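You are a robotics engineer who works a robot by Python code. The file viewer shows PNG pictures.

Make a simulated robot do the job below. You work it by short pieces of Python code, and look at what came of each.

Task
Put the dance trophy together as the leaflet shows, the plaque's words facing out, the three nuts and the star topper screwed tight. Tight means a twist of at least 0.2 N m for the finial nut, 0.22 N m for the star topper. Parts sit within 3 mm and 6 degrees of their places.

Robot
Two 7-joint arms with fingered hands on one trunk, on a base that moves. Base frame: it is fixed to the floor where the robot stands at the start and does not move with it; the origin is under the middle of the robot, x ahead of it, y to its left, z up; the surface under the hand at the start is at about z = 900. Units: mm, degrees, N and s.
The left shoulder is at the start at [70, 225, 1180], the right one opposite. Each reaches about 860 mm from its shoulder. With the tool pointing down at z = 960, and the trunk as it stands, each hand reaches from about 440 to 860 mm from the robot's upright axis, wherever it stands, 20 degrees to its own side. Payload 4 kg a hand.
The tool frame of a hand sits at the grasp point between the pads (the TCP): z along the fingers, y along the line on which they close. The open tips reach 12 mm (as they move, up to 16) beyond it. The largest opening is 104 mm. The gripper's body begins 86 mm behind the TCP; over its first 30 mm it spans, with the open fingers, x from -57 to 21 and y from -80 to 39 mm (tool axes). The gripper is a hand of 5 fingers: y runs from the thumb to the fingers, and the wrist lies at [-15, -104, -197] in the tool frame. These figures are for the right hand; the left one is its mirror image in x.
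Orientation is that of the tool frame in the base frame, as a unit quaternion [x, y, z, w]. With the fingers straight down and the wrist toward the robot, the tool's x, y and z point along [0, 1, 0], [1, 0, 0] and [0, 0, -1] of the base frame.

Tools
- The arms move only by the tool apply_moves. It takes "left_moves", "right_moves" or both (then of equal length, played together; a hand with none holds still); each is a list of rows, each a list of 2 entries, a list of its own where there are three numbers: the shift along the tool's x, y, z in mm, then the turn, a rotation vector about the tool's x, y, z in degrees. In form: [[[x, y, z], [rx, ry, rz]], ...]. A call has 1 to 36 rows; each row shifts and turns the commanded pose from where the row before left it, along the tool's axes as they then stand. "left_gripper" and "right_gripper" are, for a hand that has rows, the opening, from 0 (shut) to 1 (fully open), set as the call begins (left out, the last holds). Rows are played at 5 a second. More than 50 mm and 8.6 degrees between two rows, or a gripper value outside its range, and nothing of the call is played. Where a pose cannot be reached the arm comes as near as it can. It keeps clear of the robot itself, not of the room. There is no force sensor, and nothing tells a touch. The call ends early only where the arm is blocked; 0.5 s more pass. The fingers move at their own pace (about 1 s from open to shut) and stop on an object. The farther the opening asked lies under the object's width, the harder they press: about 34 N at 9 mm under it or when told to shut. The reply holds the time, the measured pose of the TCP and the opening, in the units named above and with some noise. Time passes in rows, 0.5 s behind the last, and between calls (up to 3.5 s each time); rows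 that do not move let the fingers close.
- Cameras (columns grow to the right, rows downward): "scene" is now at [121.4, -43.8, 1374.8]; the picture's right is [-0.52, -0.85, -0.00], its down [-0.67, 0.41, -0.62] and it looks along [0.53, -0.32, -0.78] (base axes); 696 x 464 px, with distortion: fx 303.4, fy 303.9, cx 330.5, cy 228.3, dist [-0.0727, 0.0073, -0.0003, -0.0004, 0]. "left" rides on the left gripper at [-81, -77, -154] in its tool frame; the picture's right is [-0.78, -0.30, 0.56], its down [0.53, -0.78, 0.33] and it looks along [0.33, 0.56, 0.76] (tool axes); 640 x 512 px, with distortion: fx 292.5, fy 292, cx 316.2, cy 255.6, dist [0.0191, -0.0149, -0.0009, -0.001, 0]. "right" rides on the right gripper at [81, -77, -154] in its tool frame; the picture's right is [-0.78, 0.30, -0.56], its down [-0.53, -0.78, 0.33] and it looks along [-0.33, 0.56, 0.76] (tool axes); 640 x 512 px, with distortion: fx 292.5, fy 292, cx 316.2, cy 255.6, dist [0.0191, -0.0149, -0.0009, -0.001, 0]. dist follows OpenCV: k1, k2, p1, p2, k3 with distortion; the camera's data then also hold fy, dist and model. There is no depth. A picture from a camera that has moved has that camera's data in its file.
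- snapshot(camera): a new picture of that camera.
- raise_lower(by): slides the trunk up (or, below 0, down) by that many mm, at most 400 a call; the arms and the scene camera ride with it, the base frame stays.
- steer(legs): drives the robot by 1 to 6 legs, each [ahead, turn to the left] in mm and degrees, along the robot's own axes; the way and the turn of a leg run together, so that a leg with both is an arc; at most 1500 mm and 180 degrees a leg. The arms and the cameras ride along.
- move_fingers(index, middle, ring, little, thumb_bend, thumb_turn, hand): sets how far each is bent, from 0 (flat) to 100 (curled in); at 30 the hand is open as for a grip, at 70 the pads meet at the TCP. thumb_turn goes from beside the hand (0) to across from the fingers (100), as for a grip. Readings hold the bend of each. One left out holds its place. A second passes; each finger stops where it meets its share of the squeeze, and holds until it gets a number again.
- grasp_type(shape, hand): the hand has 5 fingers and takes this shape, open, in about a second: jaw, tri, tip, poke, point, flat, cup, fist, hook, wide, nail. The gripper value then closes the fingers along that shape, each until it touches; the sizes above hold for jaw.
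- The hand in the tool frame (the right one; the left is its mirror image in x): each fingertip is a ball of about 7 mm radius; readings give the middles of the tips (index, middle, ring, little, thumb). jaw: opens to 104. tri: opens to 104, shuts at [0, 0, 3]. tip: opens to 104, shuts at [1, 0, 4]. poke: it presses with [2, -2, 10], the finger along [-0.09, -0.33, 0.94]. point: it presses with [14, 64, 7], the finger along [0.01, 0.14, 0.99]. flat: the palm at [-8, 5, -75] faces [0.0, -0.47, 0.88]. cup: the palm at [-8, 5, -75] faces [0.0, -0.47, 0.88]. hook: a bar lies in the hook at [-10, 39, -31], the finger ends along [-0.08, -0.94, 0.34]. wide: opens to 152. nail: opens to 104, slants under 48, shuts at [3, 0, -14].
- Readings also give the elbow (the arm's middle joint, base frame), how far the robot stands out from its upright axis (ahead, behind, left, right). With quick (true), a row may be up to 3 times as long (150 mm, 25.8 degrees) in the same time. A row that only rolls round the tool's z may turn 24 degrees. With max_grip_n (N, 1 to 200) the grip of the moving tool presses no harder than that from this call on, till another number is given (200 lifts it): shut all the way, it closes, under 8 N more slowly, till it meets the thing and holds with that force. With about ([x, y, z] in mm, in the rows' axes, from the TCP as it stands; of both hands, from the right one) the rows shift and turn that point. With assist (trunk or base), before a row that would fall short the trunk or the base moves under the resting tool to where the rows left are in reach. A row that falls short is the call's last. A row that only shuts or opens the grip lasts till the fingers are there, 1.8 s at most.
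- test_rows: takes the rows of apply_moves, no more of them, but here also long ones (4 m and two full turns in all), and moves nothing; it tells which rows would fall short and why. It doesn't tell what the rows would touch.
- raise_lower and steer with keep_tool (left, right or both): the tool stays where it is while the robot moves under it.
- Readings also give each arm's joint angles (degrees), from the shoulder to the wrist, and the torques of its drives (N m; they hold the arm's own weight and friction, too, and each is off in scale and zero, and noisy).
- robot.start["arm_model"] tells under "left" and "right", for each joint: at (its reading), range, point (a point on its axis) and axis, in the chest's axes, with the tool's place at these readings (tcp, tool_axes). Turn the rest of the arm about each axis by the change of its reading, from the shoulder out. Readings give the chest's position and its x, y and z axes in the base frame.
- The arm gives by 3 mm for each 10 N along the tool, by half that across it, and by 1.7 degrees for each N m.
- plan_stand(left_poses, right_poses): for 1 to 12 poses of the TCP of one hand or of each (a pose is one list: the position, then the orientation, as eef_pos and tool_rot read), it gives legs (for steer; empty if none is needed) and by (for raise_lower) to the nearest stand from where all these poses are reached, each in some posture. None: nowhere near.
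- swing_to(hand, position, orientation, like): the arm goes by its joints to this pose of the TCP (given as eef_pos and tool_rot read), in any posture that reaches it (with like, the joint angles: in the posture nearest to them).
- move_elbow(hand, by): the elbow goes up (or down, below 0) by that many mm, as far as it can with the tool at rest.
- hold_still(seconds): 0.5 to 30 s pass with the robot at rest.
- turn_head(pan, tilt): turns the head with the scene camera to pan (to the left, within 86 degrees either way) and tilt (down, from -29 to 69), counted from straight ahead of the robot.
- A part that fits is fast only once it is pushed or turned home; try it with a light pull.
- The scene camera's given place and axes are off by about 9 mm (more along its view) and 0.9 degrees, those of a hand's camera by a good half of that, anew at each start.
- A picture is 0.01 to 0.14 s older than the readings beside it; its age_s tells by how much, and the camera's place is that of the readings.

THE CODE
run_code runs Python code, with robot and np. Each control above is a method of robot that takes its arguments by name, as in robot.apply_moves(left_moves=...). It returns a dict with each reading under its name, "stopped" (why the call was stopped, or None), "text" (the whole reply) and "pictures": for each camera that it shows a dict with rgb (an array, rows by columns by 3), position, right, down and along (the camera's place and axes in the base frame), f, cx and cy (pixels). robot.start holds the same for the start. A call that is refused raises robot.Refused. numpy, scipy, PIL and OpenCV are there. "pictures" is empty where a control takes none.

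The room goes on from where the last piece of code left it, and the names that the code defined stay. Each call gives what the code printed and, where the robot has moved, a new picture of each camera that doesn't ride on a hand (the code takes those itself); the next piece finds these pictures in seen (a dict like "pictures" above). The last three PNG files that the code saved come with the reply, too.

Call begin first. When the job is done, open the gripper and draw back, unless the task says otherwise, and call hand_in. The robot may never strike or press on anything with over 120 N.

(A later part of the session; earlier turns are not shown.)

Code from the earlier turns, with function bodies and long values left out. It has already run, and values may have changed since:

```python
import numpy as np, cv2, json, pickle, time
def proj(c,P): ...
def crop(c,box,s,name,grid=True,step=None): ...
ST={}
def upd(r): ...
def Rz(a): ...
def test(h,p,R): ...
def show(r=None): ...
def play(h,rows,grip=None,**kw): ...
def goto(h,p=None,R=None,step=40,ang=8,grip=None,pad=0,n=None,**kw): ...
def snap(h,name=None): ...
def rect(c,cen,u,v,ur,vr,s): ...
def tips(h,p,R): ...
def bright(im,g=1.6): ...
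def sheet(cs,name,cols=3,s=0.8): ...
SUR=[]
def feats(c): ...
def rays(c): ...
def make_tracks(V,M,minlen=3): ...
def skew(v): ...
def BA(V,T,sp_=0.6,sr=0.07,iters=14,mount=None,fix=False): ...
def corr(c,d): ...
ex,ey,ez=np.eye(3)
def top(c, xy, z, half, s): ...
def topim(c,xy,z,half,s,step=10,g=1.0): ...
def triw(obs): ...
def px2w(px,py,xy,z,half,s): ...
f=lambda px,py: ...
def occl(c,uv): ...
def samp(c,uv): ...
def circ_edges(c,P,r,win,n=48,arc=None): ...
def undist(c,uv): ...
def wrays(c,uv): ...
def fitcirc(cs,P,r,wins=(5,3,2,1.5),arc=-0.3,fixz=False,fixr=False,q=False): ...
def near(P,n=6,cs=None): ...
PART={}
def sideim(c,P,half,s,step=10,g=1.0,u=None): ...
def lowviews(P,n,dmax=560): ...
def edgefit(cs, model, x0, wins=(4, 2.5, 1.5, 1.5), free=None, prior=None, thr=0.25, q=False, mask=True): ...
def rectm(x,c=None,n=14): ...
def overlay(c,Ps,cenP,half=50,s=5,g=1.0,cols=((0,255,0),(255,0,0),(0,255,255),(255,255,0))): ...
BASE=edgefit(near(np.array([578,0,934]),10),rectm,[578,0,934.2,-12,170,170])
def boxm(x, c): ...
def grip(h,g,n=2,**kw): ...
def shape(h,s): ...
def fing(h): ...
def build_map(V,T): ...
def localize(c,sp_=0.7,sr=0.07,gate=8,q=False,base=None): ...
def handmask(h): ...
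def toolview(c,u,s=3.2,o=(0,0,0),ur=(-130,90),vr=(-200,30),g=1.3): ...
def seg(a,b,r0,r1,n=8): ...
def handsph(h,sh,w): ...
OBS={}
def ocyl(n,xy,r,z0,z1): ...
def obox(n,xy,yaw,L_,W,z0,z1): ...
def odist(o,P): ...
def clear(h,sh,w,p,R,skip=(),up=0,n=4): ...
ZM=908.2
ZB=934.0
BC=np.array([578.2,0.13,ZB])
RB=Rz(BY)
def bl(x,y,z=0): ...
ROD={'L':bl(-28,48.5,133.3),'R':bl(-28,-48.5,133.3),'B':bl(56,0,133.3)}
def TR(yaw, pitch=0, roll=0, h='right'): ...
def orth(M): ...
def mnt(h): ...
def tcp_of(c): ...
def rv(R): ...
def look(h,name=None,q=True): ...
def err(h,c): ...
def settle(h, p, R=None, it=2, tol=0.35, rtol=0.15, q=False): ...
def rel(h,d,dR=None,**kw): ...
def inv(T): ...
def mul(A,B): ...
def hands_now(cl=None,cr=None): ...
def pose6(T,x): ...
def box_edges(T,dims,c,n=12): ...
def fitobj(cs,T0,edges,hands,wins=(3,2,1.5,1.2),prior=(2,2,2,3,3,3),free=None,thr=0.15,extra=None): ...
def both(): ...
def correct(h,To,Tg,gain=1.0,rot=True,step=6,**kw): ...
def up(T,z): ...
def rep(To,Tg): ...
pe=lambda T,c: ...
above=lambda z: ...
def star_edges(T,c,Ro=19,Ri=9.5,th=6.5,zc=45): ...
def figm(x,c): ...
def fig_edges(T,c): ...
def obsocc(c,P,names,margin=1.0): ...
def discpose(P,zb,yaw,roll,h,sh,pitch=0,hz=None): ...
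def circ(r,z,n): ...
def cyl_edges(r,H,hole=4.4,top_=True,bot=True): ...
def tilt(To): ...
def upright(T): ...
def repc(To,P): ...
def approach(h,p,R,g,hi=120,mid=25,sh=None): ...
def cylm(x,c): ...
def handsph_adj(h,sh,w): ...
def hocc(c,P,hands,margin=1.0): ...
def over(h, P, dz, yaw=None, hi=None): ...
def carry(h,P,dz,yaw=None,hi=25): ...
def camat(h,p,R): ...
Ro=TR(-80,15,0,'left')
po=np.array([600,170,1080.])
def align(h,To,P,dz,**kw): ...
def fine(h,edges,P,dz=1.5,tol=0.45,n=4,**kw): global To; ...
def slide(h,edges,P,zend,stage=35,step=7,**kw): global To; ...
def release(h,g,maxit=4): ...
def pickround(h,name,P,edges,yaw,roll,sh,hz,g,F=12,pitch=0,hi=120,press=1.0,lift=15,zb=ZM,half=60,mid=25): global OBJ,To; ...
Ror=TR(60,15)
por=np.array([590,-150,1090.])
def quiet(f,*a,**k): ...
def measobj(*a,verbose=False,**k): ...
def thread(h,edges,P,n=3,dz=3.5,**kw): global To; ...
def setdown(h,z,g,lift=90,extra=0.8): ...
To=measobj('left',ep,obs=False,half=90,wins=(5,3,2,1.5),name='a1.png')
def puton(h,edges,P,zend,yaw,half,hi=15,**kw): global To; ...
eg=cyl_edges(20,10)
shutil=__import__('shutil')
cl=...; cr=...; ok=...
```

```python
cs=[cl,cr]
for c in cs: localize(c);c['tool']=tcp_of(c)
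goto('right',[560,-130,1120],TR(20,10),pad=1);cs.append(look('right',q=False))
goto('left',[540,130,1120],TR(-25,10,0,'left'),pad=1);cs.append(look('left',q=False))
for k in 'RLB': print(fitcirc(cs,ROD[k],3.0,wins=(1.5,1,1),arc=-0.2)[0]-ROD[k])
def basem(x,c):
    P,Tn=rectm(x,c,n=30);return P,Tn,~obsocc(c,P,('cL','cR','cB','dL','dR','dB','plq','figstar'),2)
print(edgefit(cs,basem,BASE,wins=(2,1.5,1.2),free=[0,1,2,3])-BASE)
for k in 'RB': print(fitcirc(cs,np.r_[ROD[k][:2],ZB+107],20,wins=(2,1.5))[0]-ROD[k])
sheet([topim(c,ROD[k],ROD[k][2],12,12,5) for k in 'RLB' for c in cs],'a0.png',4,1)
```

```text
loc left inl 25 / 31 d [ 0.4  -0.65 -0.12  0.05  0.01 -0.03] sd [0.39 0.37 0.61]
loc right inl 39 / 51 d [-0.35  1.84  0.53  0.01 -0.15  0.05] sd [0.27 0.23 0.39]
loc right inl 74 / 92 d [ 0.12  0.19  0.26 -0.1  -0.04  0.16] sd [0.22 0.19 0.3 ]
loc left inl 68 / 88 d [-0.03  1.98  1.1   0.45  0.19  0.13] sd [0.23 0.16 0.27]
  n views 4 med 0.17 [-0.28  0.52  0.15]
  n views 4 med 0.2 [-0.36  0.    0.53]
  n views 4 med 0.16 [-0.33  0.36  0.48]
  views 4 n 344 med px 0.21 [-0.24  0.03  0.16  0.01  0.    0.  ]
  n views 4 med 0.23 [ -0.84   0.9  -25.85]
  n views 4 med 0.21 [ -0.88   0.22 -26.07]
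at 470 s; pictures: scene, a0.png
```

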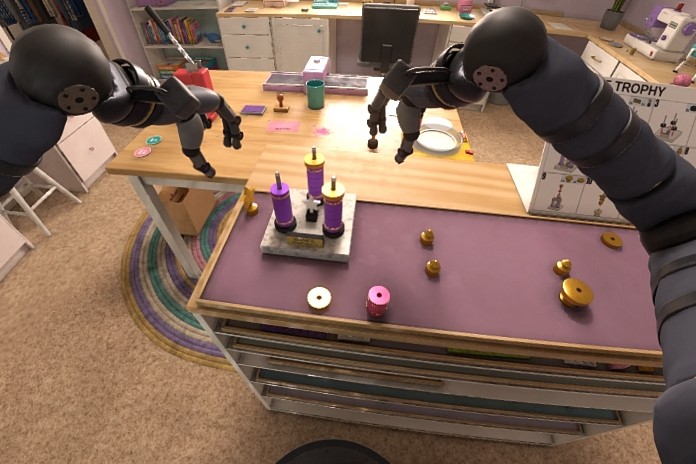

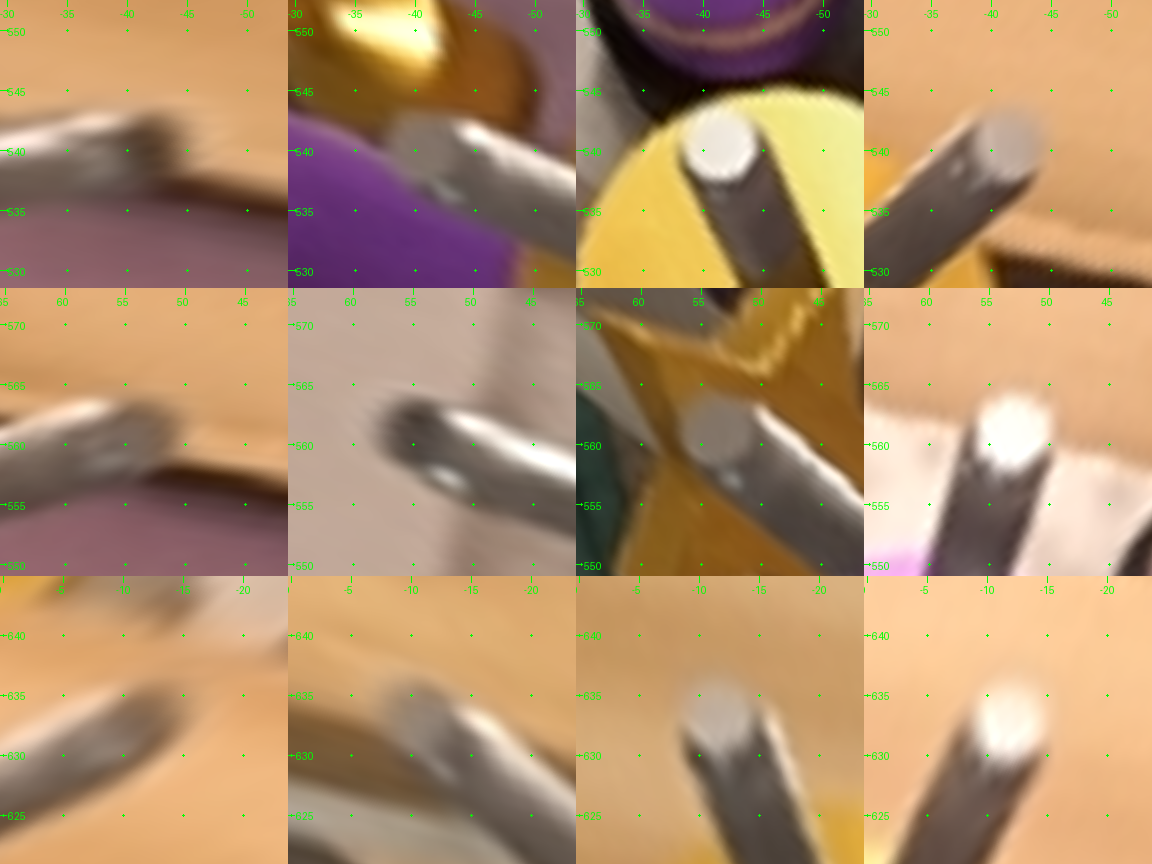

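```python
ocyl('gR',ROD['R'],20,ZB+97,ZB+107)
goto('right',por+[0,0,30],Ror);goto('right',por)
goto('left',[450,70,1120],TR(-60,0,0,'left'))
pickround('left','g1',PART['g1'],eg,-92,0,'tri',8.0,0.5,F=10,pitch=-1,hi=120,press=0.9)
shutil.copy('a0.png','a1.png')
if abs(To[0][2]-ZM-14)<4 and np.abs(tilt(To)).max()<3:
    ok=puton('left',eg,ROD['L'],ZB+97,-30,60)
```

```text
clear [(17.5, 'rimN', 'thumb', 0), (26.8, 'pink', 'index', 0), (42.9, 'base', 'little', 0)]
  settle [-1.16  0.04  0.38] [0.18 0.08 0.05]
  settle [-0.7   0.89  0.16] [0.18 0.14 0.05]
  last [ 0.3   0.09 -1.9 ]
  at [0.22 0.47 1.5 ]
  at [0.1  0.11 1.13]
  at [0.03 0.12 0.91]
tri w 29.5 [59.0, 59.0, 99.0, 100.0, 58.0, 100.0] [[-8.8, 20.7, 3.7], [8.9, 23.0, 3.9], [24.7, -7.5, -62.0], [35.8, -8.3, -68.0], [-0.2, -25.1, 2.6]]
tri w 28.8 [59.0, 59.0, 100.0, 100.0, 58.0, 100.0] [[-8.8, 20.7, 3.7], [8.9, 23.0, 3.9], [25.4, -4.1, -65.4], [37.0, -5.6, -69.9], [-0.2, -25.1, 2.6]]
  off [ 1.42  1.01 13.44] tilt [ 0.03 -1.53]
[ 1.32 -1.14 12.82]
  views 2 n 170 med px 0.12 sd [0.1  0.09 0.08 0.28 0.36 1.61]
  in-hand change [-0.49 -0.11  1.01  0.25 -0.6  -8.04]
  off [ 0.85  1.93 17.12] tilt [-0.75 -0.23]
tri w 28.8 [59.0, 59.0, 100.0, 100.0, 58.0, 100.0] [[-8.8, 20.7, 3.7], [8.9, 23.0, 3.9], [25.4, -4.1, -65.4], [37.0, -5.6, -69.9], [-0.2, -25.1, 2.6]]
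[ 0.98 -1.49 11.81] [82.0, 29.8, -60.4, 102.1, 64.9, -86.3, 34.9]
  off [ 0.64 -1.25  3.38] tilt [-0.51 -0.21]
  off [ 0.68 -0.11  2.22] tilt [-0.28 -0.3 ]
  off [-0.14 -0.13  1.59] tilt [-0.37 -0.29]
  off [-1.39 -0.18 -0.3 ] tilt [-1.    0.25]
    [-1.15  0.1   1.62]
  off [-0.46 -0.2  -5.34] tilt [-0.49  0.39]
    [-1.06 -0.12  0.84]
  off [-0.74 -0.5  -9.57] tilt [0.21 1.48]
    [-1.13 -0.37 -0.15]
  off [0.14 0.58 1.84] tilt [0.4  1.69]
   (array([1.31, 1.03, 0.51]), array([ 0.29, -0.33,  0.3 ])) [(6.4, 'cL', 'thumb', 0), (12.8, 'rodL', 'thumb', 0)]
at 496 s; pictures: scene, a1.png, a0.png
```

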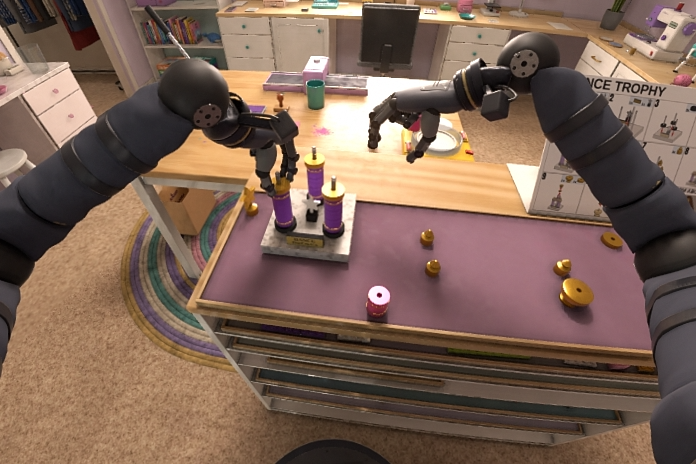

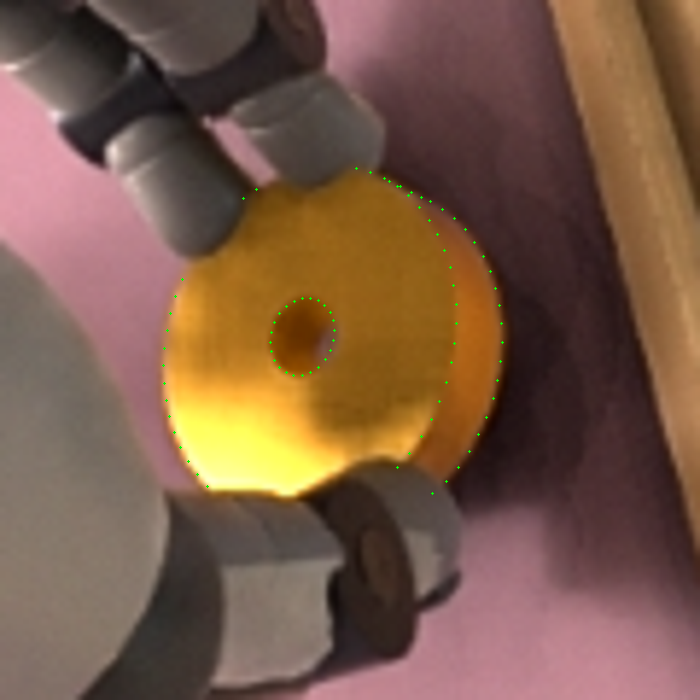

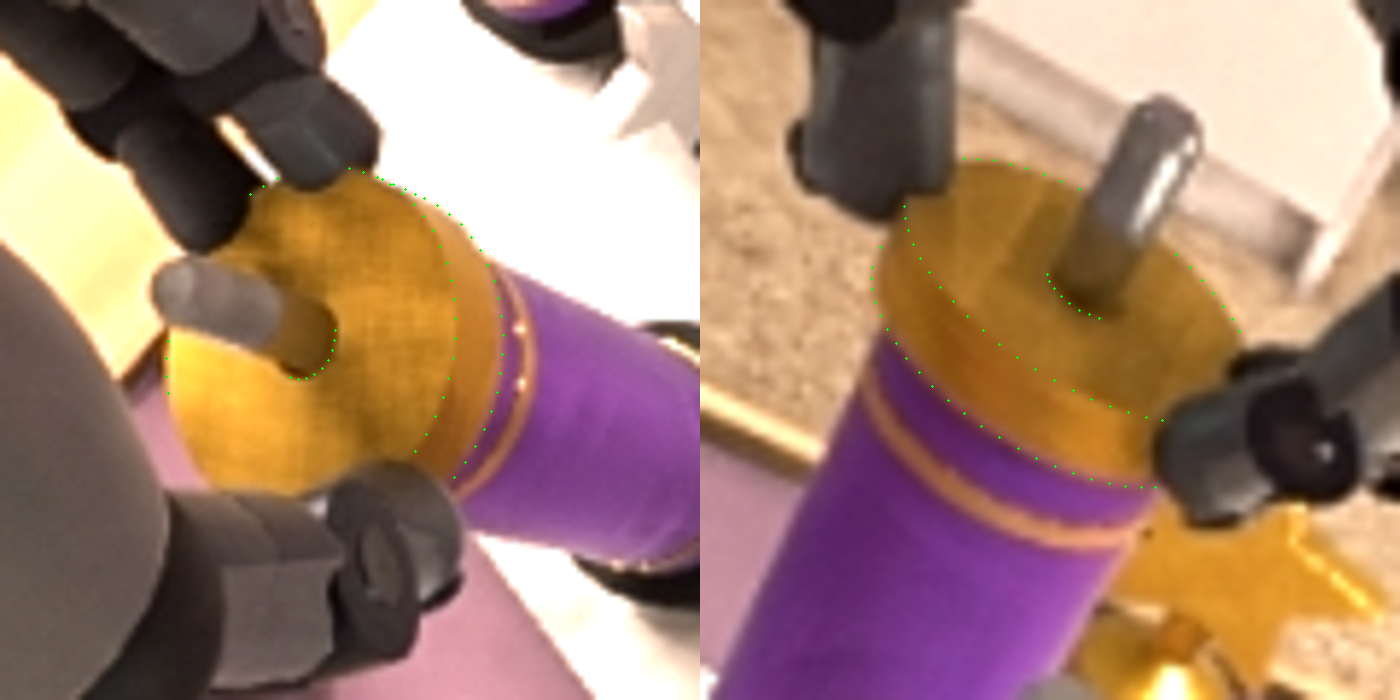

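```python
setdown('left',ZB+97,0.52,lift=75);ocyl('gL',ROD['L'],20,ZB+97,ZB+107)
goto('left',po+[0,0,40],Ro);goto('left',po,pad=1)
cl,cr=both();print(fitcirc([cl,cr],np.r_[ROD['L'][:2],ZB+107],20,wins=(2,1.5)))
goto('right',[470,-380,1120],TR(10))
cD=[]
for p_,R_ in(([400,-720,1100],TR(-25,-10,10)),([330,-830,1100],TR(-50,-5,15)),([335,-746,1085],TR(-29,0,25))):
    r=goto('right',p_,R_,pad=2);cD.append(look('right',q=False));print(ST['right_joint angles'])
DK=dict(rc=25,rh=4.7,H=12,hb=26,hr=140)
def deck_edges(T,c,rc=None,R0_=56.05):
    rc=rc or DK['rc'];p,R=T;cam=R.T@(c['position']-p);Ps=[];Ts=[];Vs=[]
    for k in range(3):
        a=np.radians(120*k);ce=R0_*np.array([np.cos(a),np.sin(a),0]);ce2=R0_*np.array([np.cos(a+2*np.pi/3),np.sin(a+2*np.pi/3),0])
        th=a+np.radians(np.linspace(-55,55,14));N=np.c_[np.cos(th),np.sin(th),0*th];P=ce+rc*N
        n=np.array([np.cos(a+np.pi/3),np.sin(a+np.pi/3),0]);t=np.linspace(.03,.97,22)[:,None];P=np.vstack([P,ce+(ce2-ce)*t+rc*n]);N=np.vstack([N,np.tile(n,(22,1))])
        Tn=np.c_[-N[:,1],N[:,0],N[:,2]];side=((cam-P)*N).sum(1)>0
        Ps+=[P+[0,0,12],P];Ts+=[Tn,Tn];Vs+=[np.full(len(P),cam[2]>12)&(~side|(((cam-P)*N).sum(1)>60)),side&(((cam-P)*N).sum(1)>40)]
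        P,Tn,N=circ(DK['rh'],12,24);Ps.append(P+ce);Ts.append(Tn);Vs.append(np.full(24,cam[2]>12))
    P=np.vstack(Ps);Tn=np.vstack(Ts);vis=np.concatenate(Vs)
    a=cyl_edges(14,14,hole=0,bot=False)((np.array([0,0,12.]),np.eye(3)),{'position':cam})
    d=np.hypot(*cam[:2]);a0=np.arctan2(cam[1],cam[0]);da=np.arccos(min(1,4/d));zz=np.linspace(40,DK['hr']-4,25)
    rod=np.vstack([np.c_[np.full(25,4*np.cos(a0+s*da)),np.full(25,4*np.sin(a0+s*da)),zz] for s in(-1,1)])
    P=np.vstack([P,a[0]]);Tn=np.vstack([Tn,a[1]]);vis=np.r_[vis,a[2]]
    t=np.linspace(0.01,1,120);Q=P[:,None,:]+(cam-P)[:,None,:]*t[None,:,None];rr=np.hypot(Q[...,0],Q[...,1])
    hid=((rr<5.5)&(Q[...,2]<DK['hr']+1)&(Q[...,2]>12)).any(1);hid[:-len(a[0])]|=((rr<15)&(Q[...,2]<27)&(Q[...,2]>12)).any(1)[:-len(a[0])]
    P=np.vstack([P,rod]);Tn=np.vstack([Tn,np.tile(ez,(50,1))]);vis=np.r_[vis&~hid,np.full(50,d>15)]
    return P@R.T+p,Tn@R.T,vis
cs=cD+[SUR[0],SUR[1]]
def dm(x,c):
    P,Tn,vis=deck_edges((np.r_[x[:3]],Rz(x[3])),c,rc=x[4],R0_=x[5])
    if 'vis' not in c: c['vis']=~hocc(c,P,[('right',tcp_of(c),'tri',0)],3)&~occl(c,proj(c,P))
    return P,Tn,vis&c['vis']
DX=edgefit(cs,dm,[334.7,-746.3,908.0,-58.9,25,56.05],wins=(3,2,1.5,1.2),mask=False,thr=0.15);print(DX)
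print(fitcirc(cs,np.r_[DX[:2],1048],3,wins=(2,1.5,1),arc=-0.2))
sheet([overlay(c,[dm(DX,c)[0][dm(DX,c)[2]]],np.r_[DX[:2],940],125,2,1.5) for c in cs[:3]],'a0.png',3,1)
```

```text
tri w 53.7 [49.0, 50.0, 95.0, 96.0, 50.0, 100.0] [[-9.2, 34.4, 3.4], [9.2, 33.6, 4.3], [24.8, -7.4, -55.8], [35.7, -7.4, -61.8], [0.2, -36.0, 3.8]]
  n views 2 med 0.18 (array([ 561.76,   54.1 , 1041.07]), np.float64(19.881145123275587))
loc right inl 50 / 58 d [ 0.24  0.21  0.89 -0.07 -0.06  0.03] sd [0.31 0.32 0.19]
[63.0, 89.6, -36.0, 57.6, 87.0, -86.9, -3.8]
loc right inl 16 / 19 d [ 0.25  0.53 -1.39 -0.03 -0.05 -0.01] sd [0.36 0.4  0.32]
[61.1, 94.5, -36.2, 41.8, 87.0, -76.6, 1.8]
loc right inl 45 / 68 d [ 0.36  0.4  -0.4  -0.05  0.06 -0.05] sd [0.31 0.38 0.26]
[74.6, 107.5, -68.6, 60.9, 122.9, -67.8, -12.1]
  views 5 n 970 med px 0.2 [ 334.89 -746.16  908.48  -58.98   24.75   56.08]
  n views 3 med 0.13 (array([ 334.88, -746.26, 1048.44]), np.float64(3.751788385874764))
at 510 s; pictures: scene, a0.png
```

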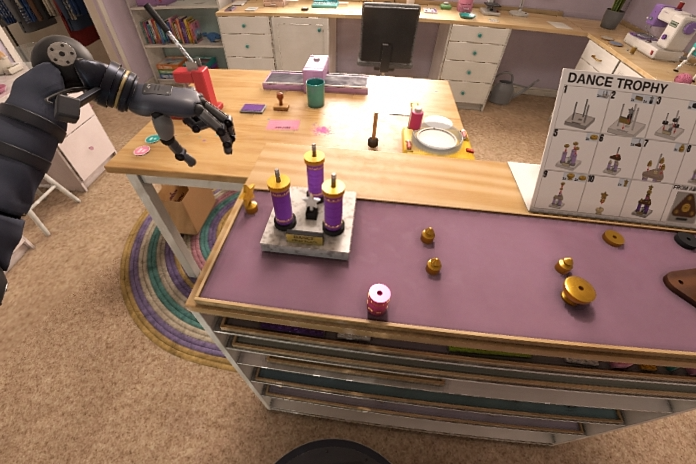

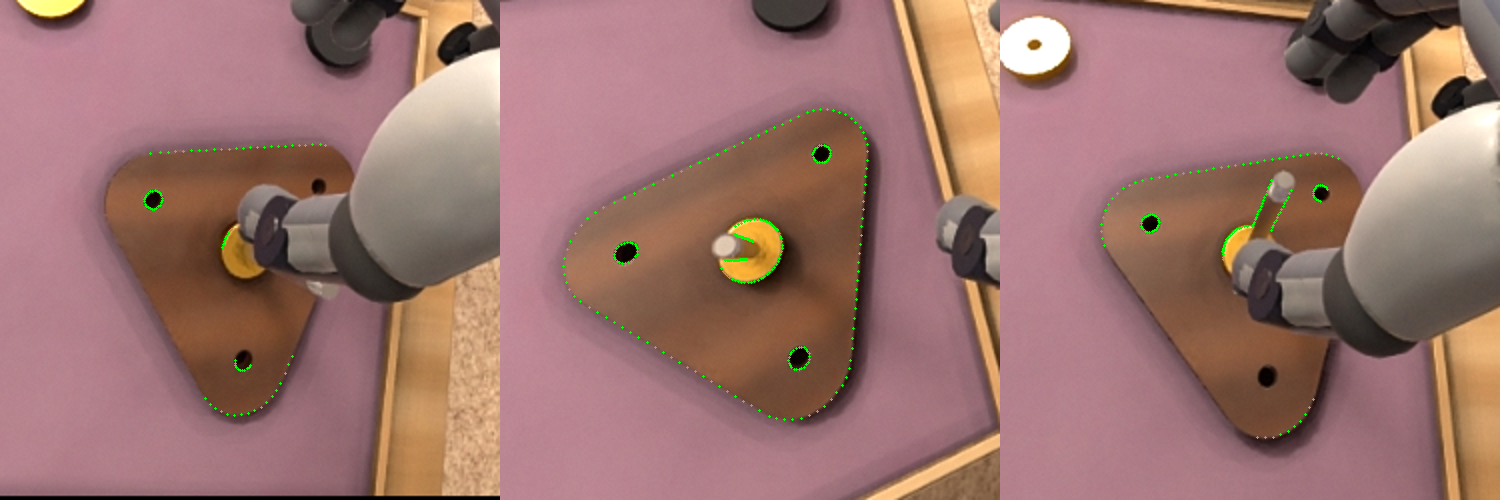

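```python
DK['rc']=24.8;DP=np.array([334.85,-746.2,ZM]);ocyl('deckrod',DP,4,920,1048.4);ocyl('deck',DP,80,ZM,920.3)
p,R=discpose(DP,ZM+12,-29,25,'right','tip',-1.5,8.8)
for w in(42,22): print(clear('right','tip',w,p,R,skip=('mat',),up=150,n=4))
p2,R2=discpose(BC,ZB+119,17.8,25,'right','tip',-1.5,8.8);print(clear('right','tip',42,p2,R2,up=100,n=4))
shape('right','tip');grip('right',0.40,4)
c=approach('right',p,R,0.40,hi=150,mid=30)
for i in range(2):
    e=c['tool'][0]-p
    if e[2]>0.8 or np.abs(e[:2]).max()>0.8: rel('right',-e*0.7,pad=1);c=look('right');print('  at',c['tool'][0]-p)
crop(c,(200,200,420,420),4,'a1.png',grid=False)
```

```text
[(0.5, 'deck', 'index', 0), (11.7, 'deckrod', 'mid', 0), (47.5, 'rimR', 'little', 0), (78.3, 'blk3', 'index', 0)]
[(0.8, 'deck', 'index', 0), (7.2, 'deckrod', 'index', 120), (47.5, 'rimR', 'little', 0), (85.8, 'blk3', 'index', 0)]
[(14.2, 'rodR', 'thumb', 0), (15.0, 'rodB', 'index', 0), (17.5, 'gB', 'index', 0), (19.3, 'gR', 'thumb', 0)]
  settle [1.23 1.73 3.36] [-0.28  0.03 -0.12]
  settle [0.36 0.12 0.79] [ 0.17 -0.05  0.03]
  last [-0.06 -0.82 -2.94]
  at [0.22 0.46 0.32]
at 518 s; pictures: scene, a1.png
```

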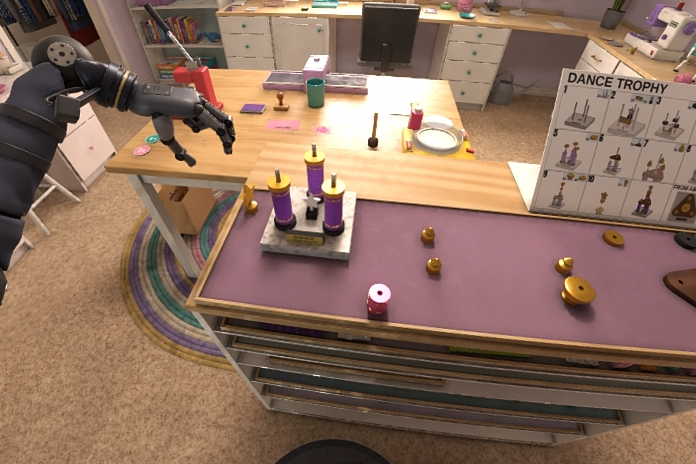

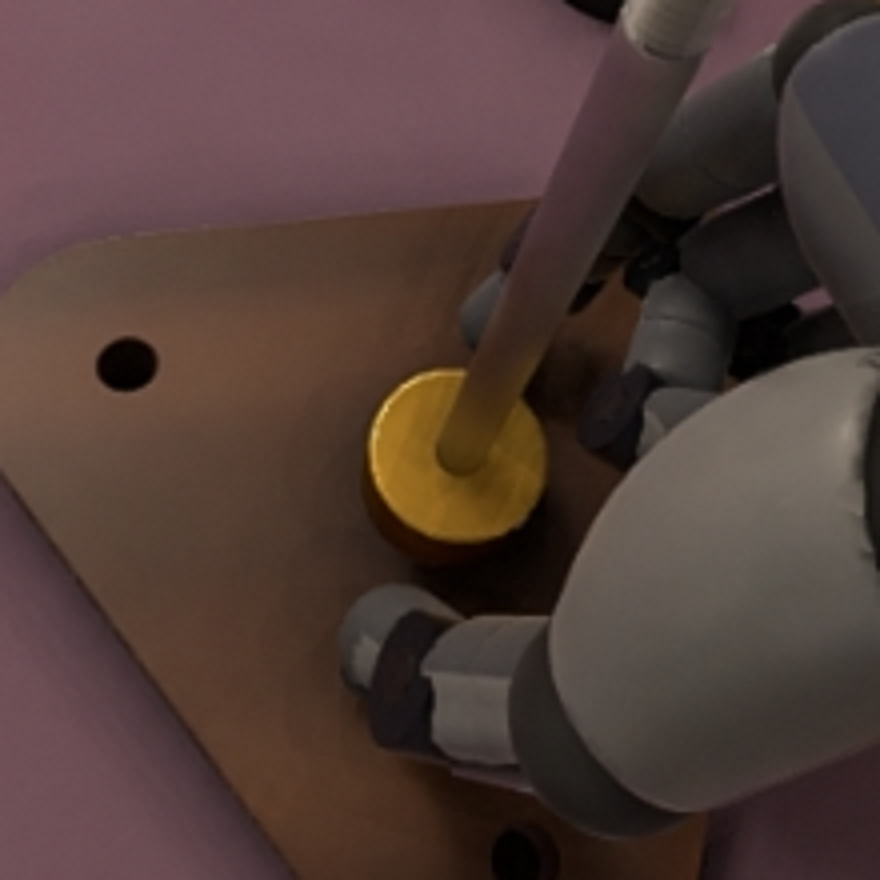

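```python
grip('right',0,7,max_grip_n=16);fing('right')
c=look('right');TD=(DP,Rz(-59.0));OBJ=mul(inv(c['tool']),TD)
To=measobj('right',deck_edges,obs=False,half=170,wins=(5,3,2,1.5,1.2),verbose=True,occ=());rep(To,TD)
rel('right',[0,0,12],step=3,pad=2)
for i in range(2):
    To=measobj('right',deck_edges,obs=False,half=170,wins=(5,3,2,1.5,1.2),verbose=True,occ=());rep(To,TD);fing('right')
    upd(robot.hold_still(seconds=2))
```

```text
tip w 28.1 [59.0, 100.0, 100.0, 100.0, 61.0, 100.0] [[0.2, 21.3, 3.3], [-8.0, -4.1, -57.1], [-24.9, -6.5, -63.5], [-35.3, -5.0, -71.2], [-0.1, -17.7, 2.0]]
  views 1 n 197 med px 0.19 sd [0.06 0.07 0.14 0.13 0.16 0.09]
  in-hand change [ 1.96 -1.44 -0.06  0.18  0.32  0.31]
obj err [ 1.95 -1.35 -0.13] rot [0.19 0.33 0.31]
  views 1 n 196 med px 0.2 sd [0.08 0.08 0.16 0.14 0.17 0.09]
  in-hand change [ 0.63 -0.01 -0.5   0.56  0.53  1.21]
obj err [ 2.22 -2.19 10.39] rot [0.75 0.96 1.44]
tip w 25.9 [59.0, 100.0, 100.0, 100.0, 62.0, 100.0] [[1.0, 20.5, 4.0], [-8.4, -2.3, -59.2], [-25.4, -3.6, -65.3], [-36.9, -5.3, -70.7], [-0.4, -16.2, 1.4]]
  views 1 n 197 med px 0.2 sd [0.07 0.07 0.15 0.12 0.16 0.09]
  in-hand change [-0.44  0.24 -0.06  0.03  0.49 -0.49]
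obj err [ 1.92 -1.91 10.32] rot [0.8  1.44 0.96]
tip w 25.0 [59.0, 100.0, 100.0, 100.0, 62.0, 100.0] [[1.0, 20.5, 4.0], [-8.4, -2.3, -59.2], [-25.4, -3.6, -65.3], [-36.9, -5.3, -70.7], [-0.4, -16.2, 1.4]]
at 526 s; pictures: scene, a0.png
```

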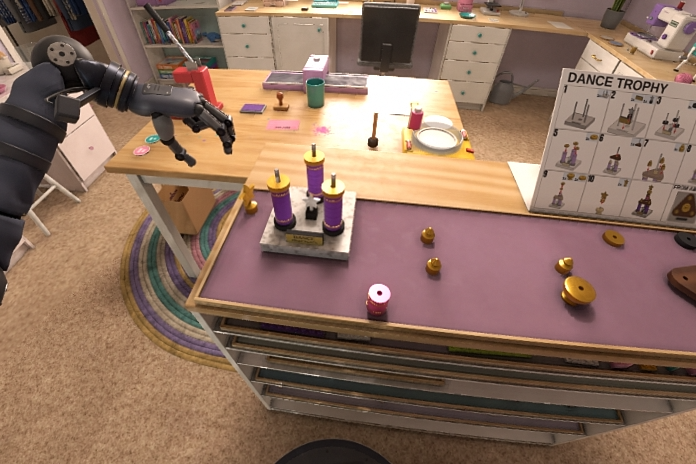

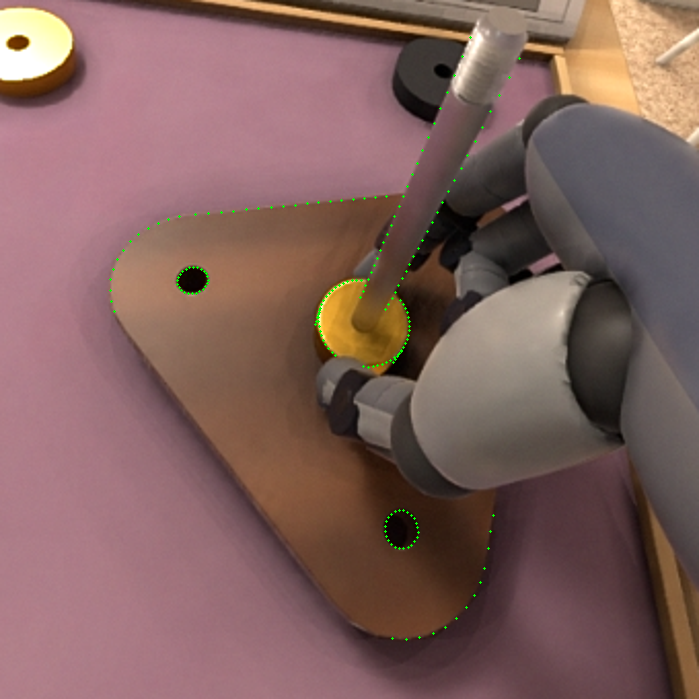

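```python
del OBS['deck'],OBS['deckrod']
rel('right',[0,0,65],step=10)
To=measobj('right',deck_edges,obs=False,half=170,wins=(5,3,2,1.5,1.2),occ=());rep(To,TD)
TDG=(np.r_[BC[:2],ROD['B'][2]],RB.copy())
Tm=mul((np.array([480,-300,985.]),Rz(-25)),inv(OBJ))
goto('right',Tm[0],Tm[1],step=16,ang=3,pad=2)
To=measobj('right',deck_edges,obs=False,half=170,wins=(6,4,2,1.5,1.2),occ=(),verbose=True,name='a1.png');rep(To,(np.array([480,-300,985.]),Rz(-25)));fing('right')
if np.abs(tilt(To)).max()<4:
    Tt=mul(up(TDG,18),inv(OBJ))
    goto('right',[490,-250,Tt[0][2]+5],Tt[1],step=14,ang=3);goto('right',Tt[0],step=14,pad=3)
    To=measobj('right',deck_edges,half=170,wins=(6,4,2,1.5,1.2),verbose=True,more=[np.vstack([ROD[k]+circ(3,0,12)[0] for k in 'LRB'])]);rep(To,TDG);fing('right')
```

```text
obj err [ 1.71 -1.82 76.65] rot [0.53 1.23 1.78]
  views 1 n 178 med px 0.21 sd [0.09 0.06 0.16 0.04 0.23 0.09]
  in-hand change [-0.4   0.54  0.03  0.19  0.72 -2.06]
obj err [-1.24  0.82 -2.43] rot [ 0.14  0.96 -2.19]
tip w 25.4 [60.0, 100.0, 100.0, 100.0, 63.0, 100.0] [[1.1, 19.9, 4.1], [-8.4, -2.3, -59.2], [-25.4, -3.6, -65.3], [-36.9, -5.3, -70.7], [1.3, -16.7, 2.8]]
  views 2 n 489 med px 0.21 sd [0.06 0.05 0.05 0.03 0.05 0.09]
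  in-hand change [ 0.33 -0.15 -0.79  0.6  -1.27  0.8 ]
obj err [-0.29 -1.68 14.36] rot [ 0.55 -1.13  0.84]
tip w 25.6 [60.0, 100.0, 100.0, 100.0, 63.0, 100.0] [[0.5, 20.2, 3.0], [-8.4, -2.3, -59.2], [-25.4, -3.6, -65.3], [-36.9, -5.3, -70.7], [0.8, -16.8, 3.2]]
at 541 s; pictures: scene, a1.png, a0.png
```

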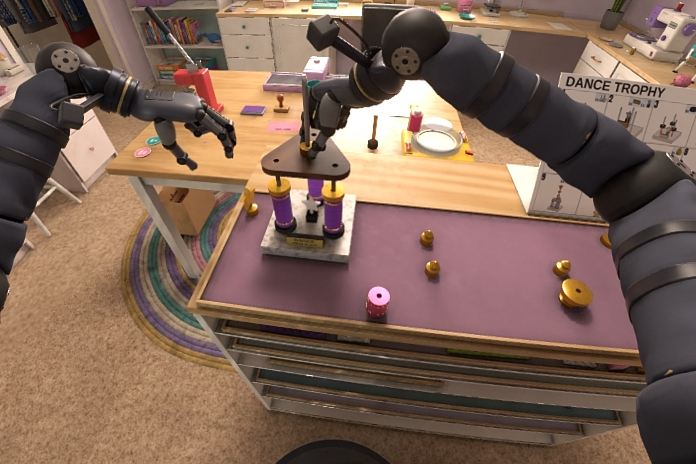

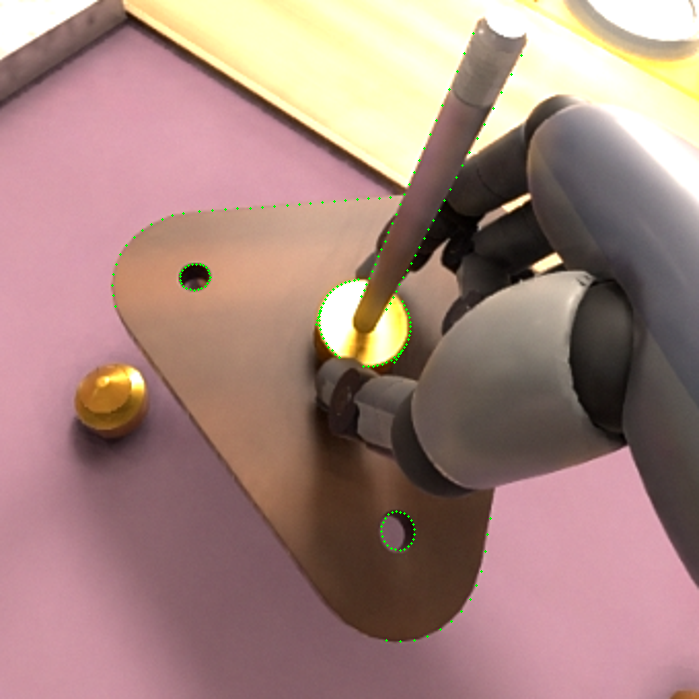

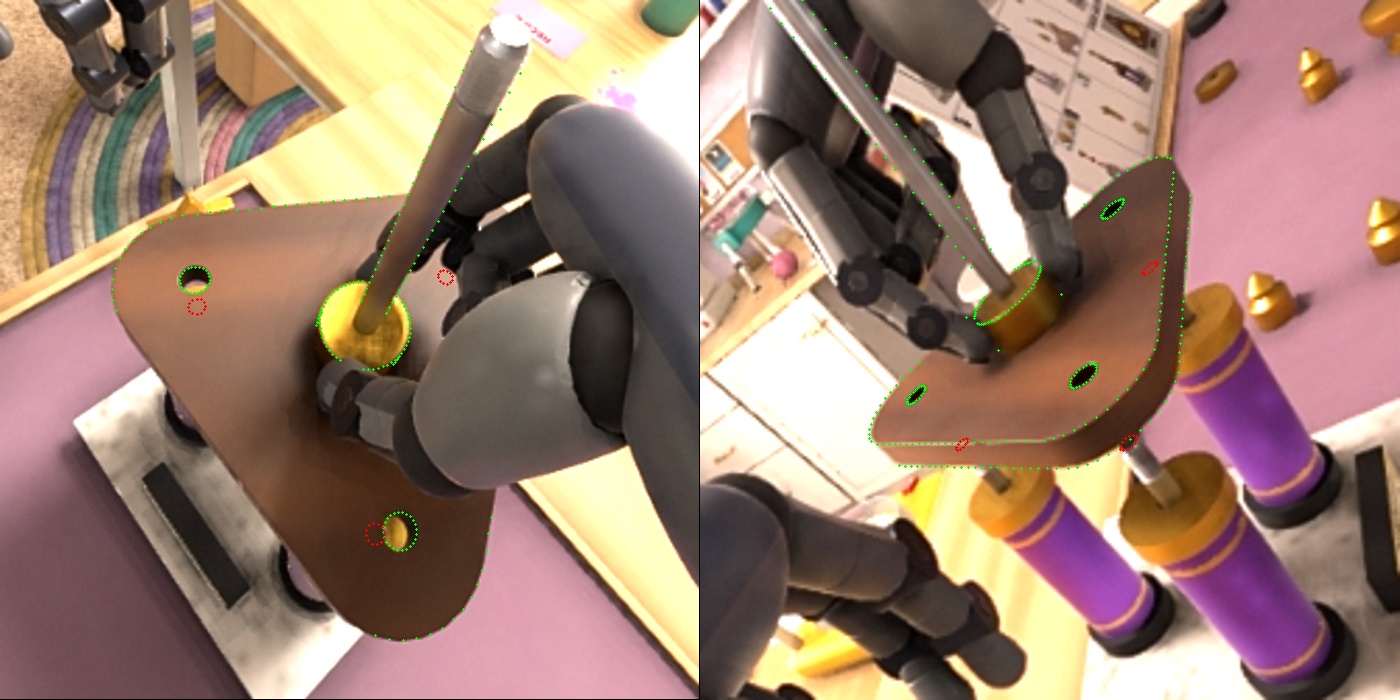

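```python
RT=[np.vstack([ROD[k]+circ(3,0,16)[0] for k in 'LRB'])]
def holes_err(To):
    return np.array([To[0]+To[1]@(56.05*np.array([np.cos(a),np.sin(a),0]))-ROD[k] for k,a in zip('BLR',np.radians([0,120,240]))])
def deckview(name='a1.png'):
    sheet([overlay(cr,[RT[0],fitobj.pts[0]],ROD[k],22,14,1.3,cols=((255,0,0),(0,255,0))) for k in 'LR'],name,2,1)
for dz,gn in((6,1),(3,0.8),(2.5,0.7)):
    correct('right',To,up(TDG,dz),gain=gn);upd(robot.hold_still(seconds=0.5))
    To=measobj('right',deck_edges,half=170,more=RT);rep(To,TDG)
    if dz<4 and np.abs(holes_err(To)[:,:2]).max()<0.6:break
print(holes_err(To));localize(cr);localize(cl);deckview()
```

```text
obj err [-0.24  0.34  6.88] rot [ 0.14  0.21 -0.8 ]
obj err [0.08 0.36 3.1 ] rot [ 0.16  0.19 -0.26]
[[ 0.07  0.1   2.88]
 [ 0.31  0.48  3.3 ]
 [-0.14  0.5   3.11]]
loc right inl 88 / 105 d [-0.09 -0.79 -0.29 -0.05 -0.05  0.03] sd [0.17 0.21 0.18]
loc left inl 22 / 27 d [ 0.85 -0.44 -0.21  0.03  0.03 -0.03] sd [0.39 0.37 0.61]
at 543 s; pictures: scene, a0.png, a1.png
```

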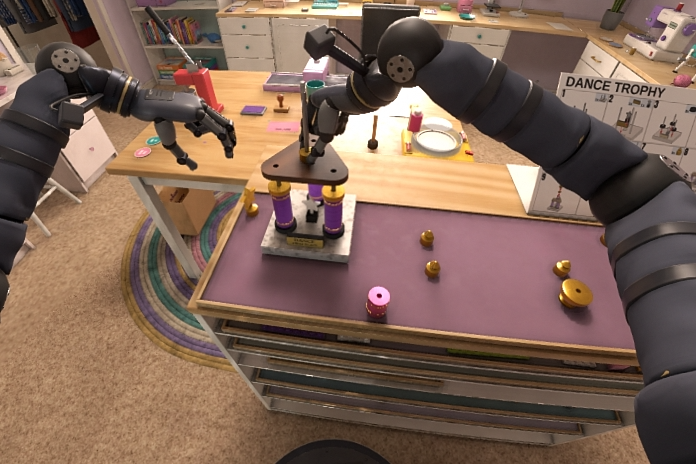

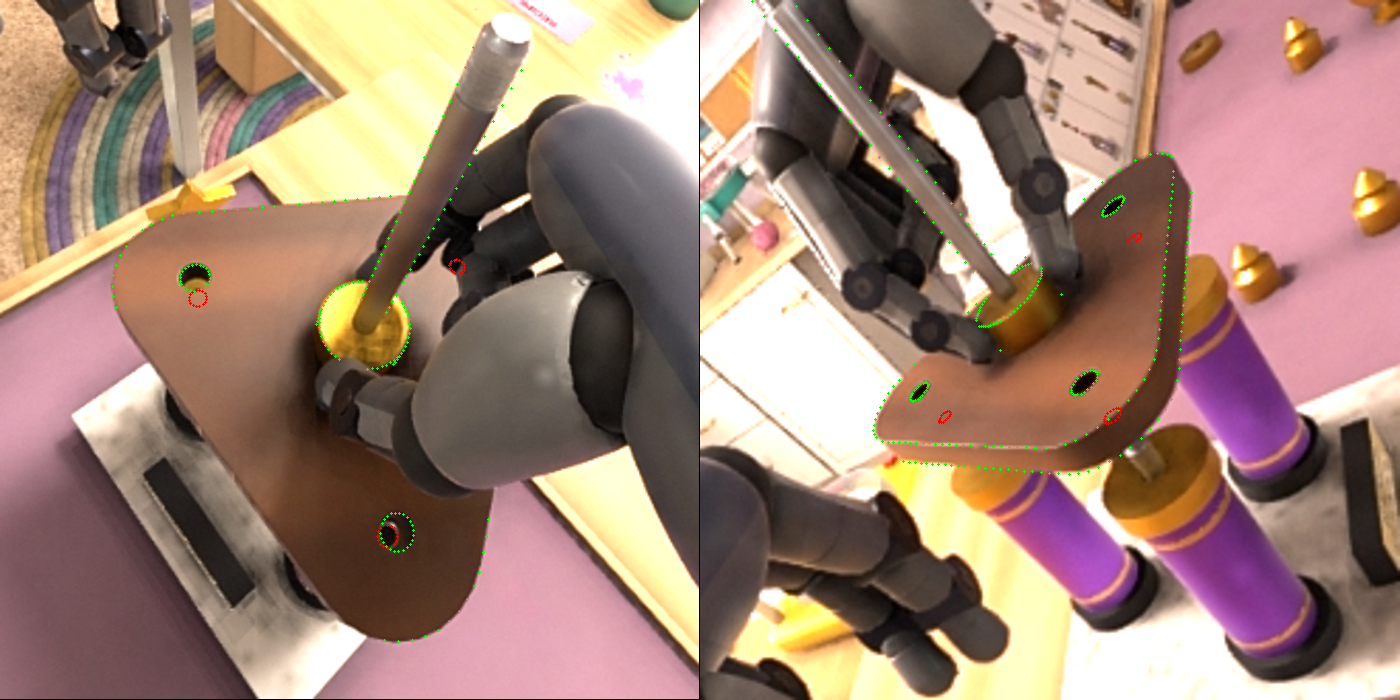

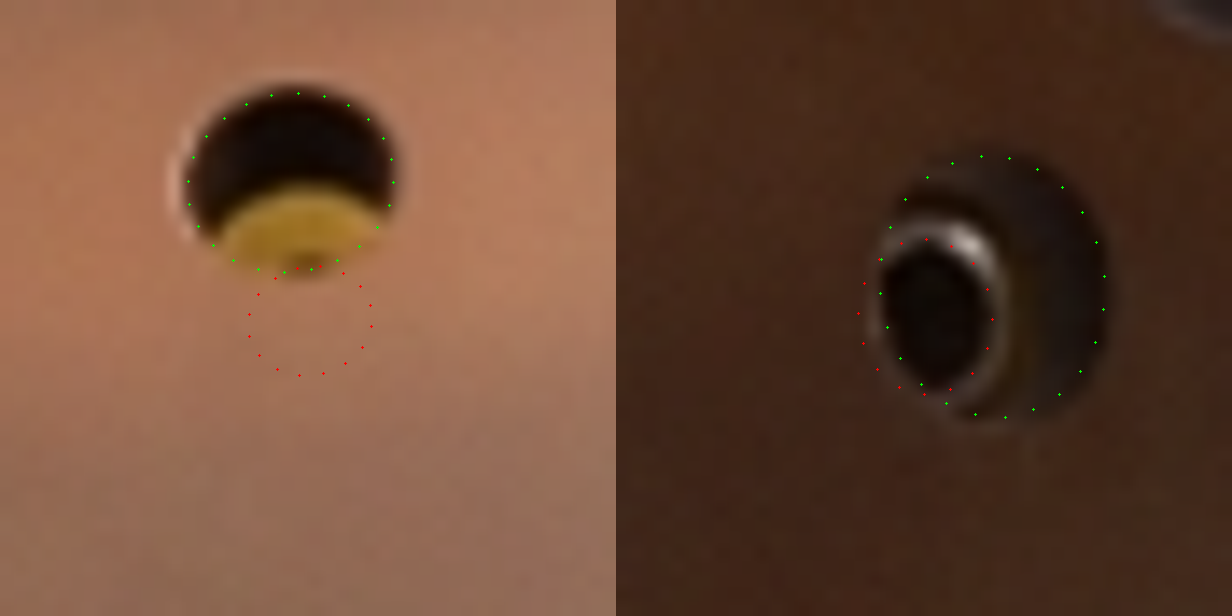

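```python
e0=err('right',cr)[0]
for i in range(12):
    off=(To[0]-TDG[0])[:2];left=To[0][2]-(ZB+107)
    if left<2.5:break
    dz=3 if i<4 else min(7,left-1.5)
    rel('right',[-.4*off[0],-.4*off[1],-dz],step=1.2,pad=1)
    To=measobj('right',deck_edges,half=170,more=RT);rep(To,TDG);e=err('right',cr)[0]-e0;print('    ',e)
    if np.abs(tilt(To)).max()>2 or e[2]>3:print('CHECK');break
deckview()
```

```text
obj err [0.72 0.39 0.91] rot [ 0.14  0.22 -0.25]
     [0.68 0.18 0.9 ]
obj err [ 0.33  0.8  -2.39] rot [ 0.07  0.21 -0.24]
     [0.53 0.75 0.52]
obj err [ 0.07  0.89 -4.88] rot [-0.19  0.16 -0.26]
     [0.41 1.29 1.06]
obj err [ 0.67  0.44 -8.38] rot [ 0.17  0.35 -0.36]
     [1.05 1.06 0.24]
obj err [  0.04  -0.11 -15.43] rot [-0.32  0.18 -1.17]
     [0.67 1.1  0.31]
obj err [ -0.22  -0.11 -23.05] rot [-0.33  0.52 -1.25]
     [ 0.48  1.54 -0.12]
obj err [ -0.08  -0.24 -24.37] rot [ 0.05  0.29 -1.08]
     [0.59 1.2  0.4 ]
at 551 s; pictures: scene, a0.png, a1.png
```

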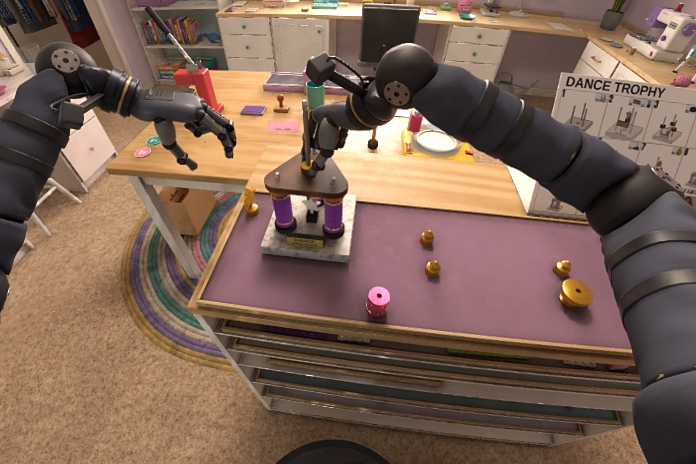

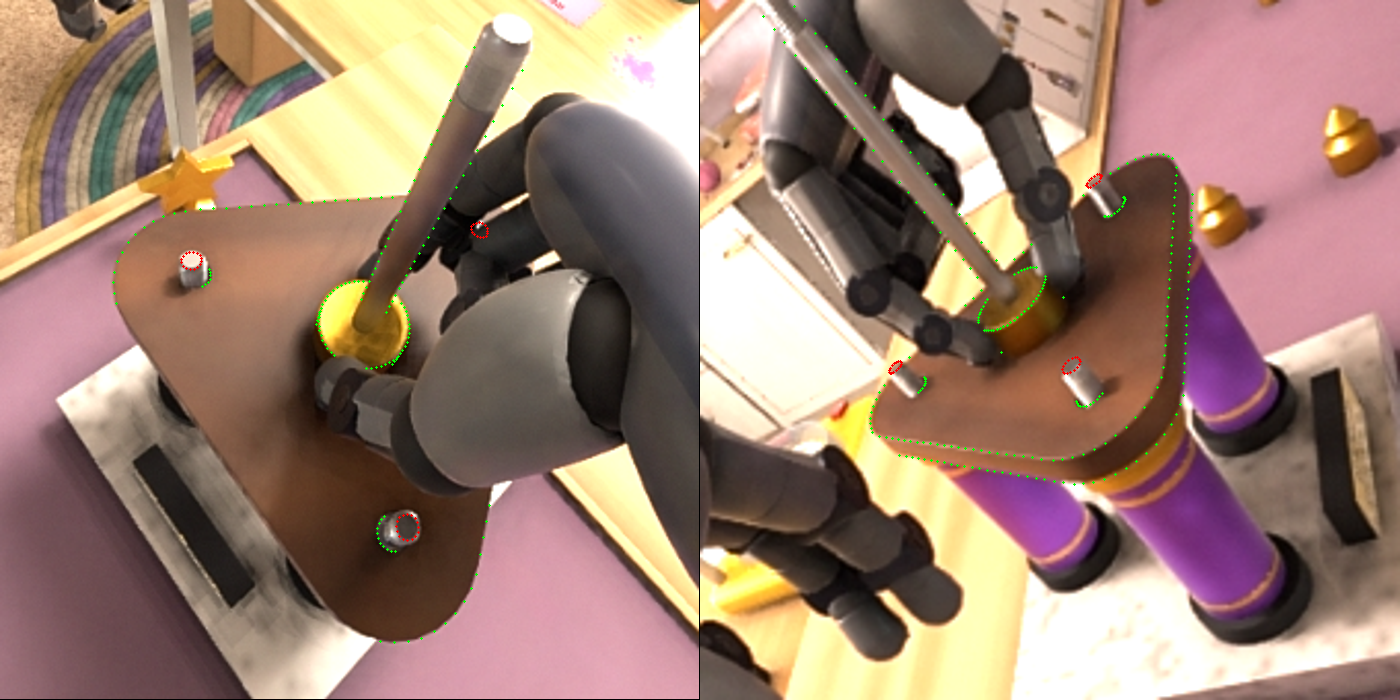

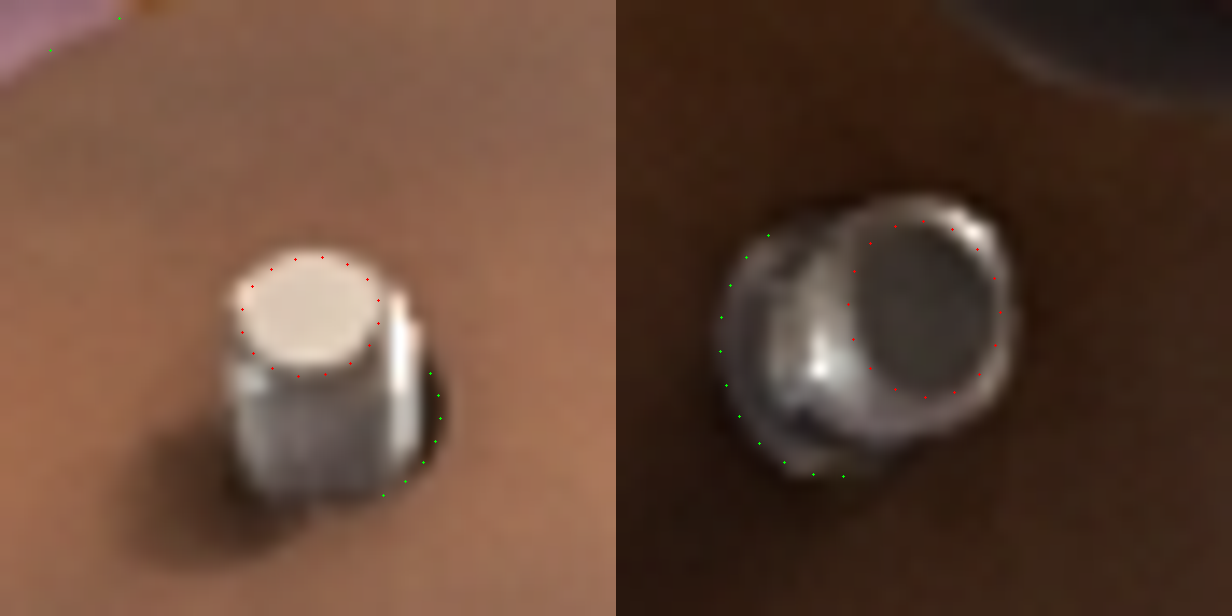

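```python
rel('right',[0,0,-2.6],step=1.3,pad=1);release('right',0.40)
rel('right',[0,0,20],step=8);rel('right',[0,0,125],step=20,pad=1)
ZD=ZB+119;ocyl('deck',BC,81,ZD-12,ZD);ocyl('boss',BC,14,ZD,ZD+14);ocyl('rodC',BC,4,ZD,ZD+128.3)
goto('right',[560,-150,1200],TR(30,5));goto('right',[560,-150,1150],pad=2)
cl,cr=both()
TDK,x=fitobj([cl,cr],(np.r_[BC[:2],ZD-12],RB),deck_edges,hands_now(cl,cr),extra=lambda c,P:~obsocc(c,P,('rodL','rodR','rodB'))&~occl(c,proj(c,P)));rep(TDK,(np.r_[BC[:2],ZD-12],RB))
for k,h,yaws in(('R','right',range(-100,50,15)),('L','left',range(-70,80,15)),('B','right',range(10,150,15))):
    for yaw in yaws:
        p,R=discpose(ROD[k],ZD,yaw,0,h,'tri',hz=10);print(k,yaw,clear(h,'tri',36,p,R,skip=('deck','rod'+k,'g'+k,'c'+k),up=30,n=1))
sheet([cl,cr],'a0.png',2,1)
```

```text
tip w 42.6 [54.0, 93.0, 95.0, 96.0, 52.0, 100.0] [[-0.1, 27.3, 4.7], [-7.7, -2.2, -48.0], [-24.9, -7.3, -54.6], [-37.2, -8.5, -61.9], [0.0, -30.2, 2.7]]
  views 2 n 498 med px 0.2 sd [0.05 0.06 0.06 0.05 0.05 0.09]
obj err [-0.16 -0.22 -0.36] rot [ 0.13  0.08 -0.62]
R -100 [(5.1, 'rodC', 'palm', 0)]
R -85 [(15.5, 'rodC', 'palm', 0)]
R -70 [(23.3, 'rodC', 'palm', 0)]
R -55 [(28.0, 'rodC', 'palm', 0)]
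R -40 [(28.7, 'rodC', 'palm', 20)]
R -25 [(23.7, 'boss', 'index', 0)]
R -10 [(14.9, 'boss', 'index', 0)]
R 5 [(6.9, 'boss', 'index', 0)]
R 20 [(1.2, 'boss', 'index', 0)]
R 35 [(-0.0, 'boss', 'index', 0)]
L -70 [(1.1, 'boss', 'mid', 0)]
L -55 [(-0.2, 'boss', 'index', 0)]
L -40 [(2.5, 'boss', 'index', 0)]
L -25 [(9.1, 'boss', 'index', 0)]
L -10 [(17.5, 'boss', 'index', 0)]
L 5 [(26.2, 'boss', 'index', 0)]
L 20 [(28.9, 'rodC', 'palm', 10)]
L 35 [(26.9, 'rodC', 'palm', 10)]
L 50 [(21.5, 'rodC', 'palm', 0)]
L 65 [(12.6, 'rodC', 'palm', 0)]
B 10 [(-1.5, 'rodC', 'palm', 0)]
B 25 [(8.6, 'rodC', 'palm', 0)]
B 40 [(18.3, 'rodC', 'palm', 0)]
B 55 [(25.4, 'rodC', 'palm', 0)]
B 70 [(28.5, 'rodC', 'palm', 0)]
B 85 [(28.1, 'rodC', 'palm', 0)]
B 100 [(20.8, 'boss', 'index', 0)]
B 115 [(12.1, 'boss', 'index', 0)]
B 130 [(4.6, 'boss', 'index', 0)]
B 145 [(0.2, 'boss', 'index', 0)]
at 559 s; pictures: scene, a0.png
```

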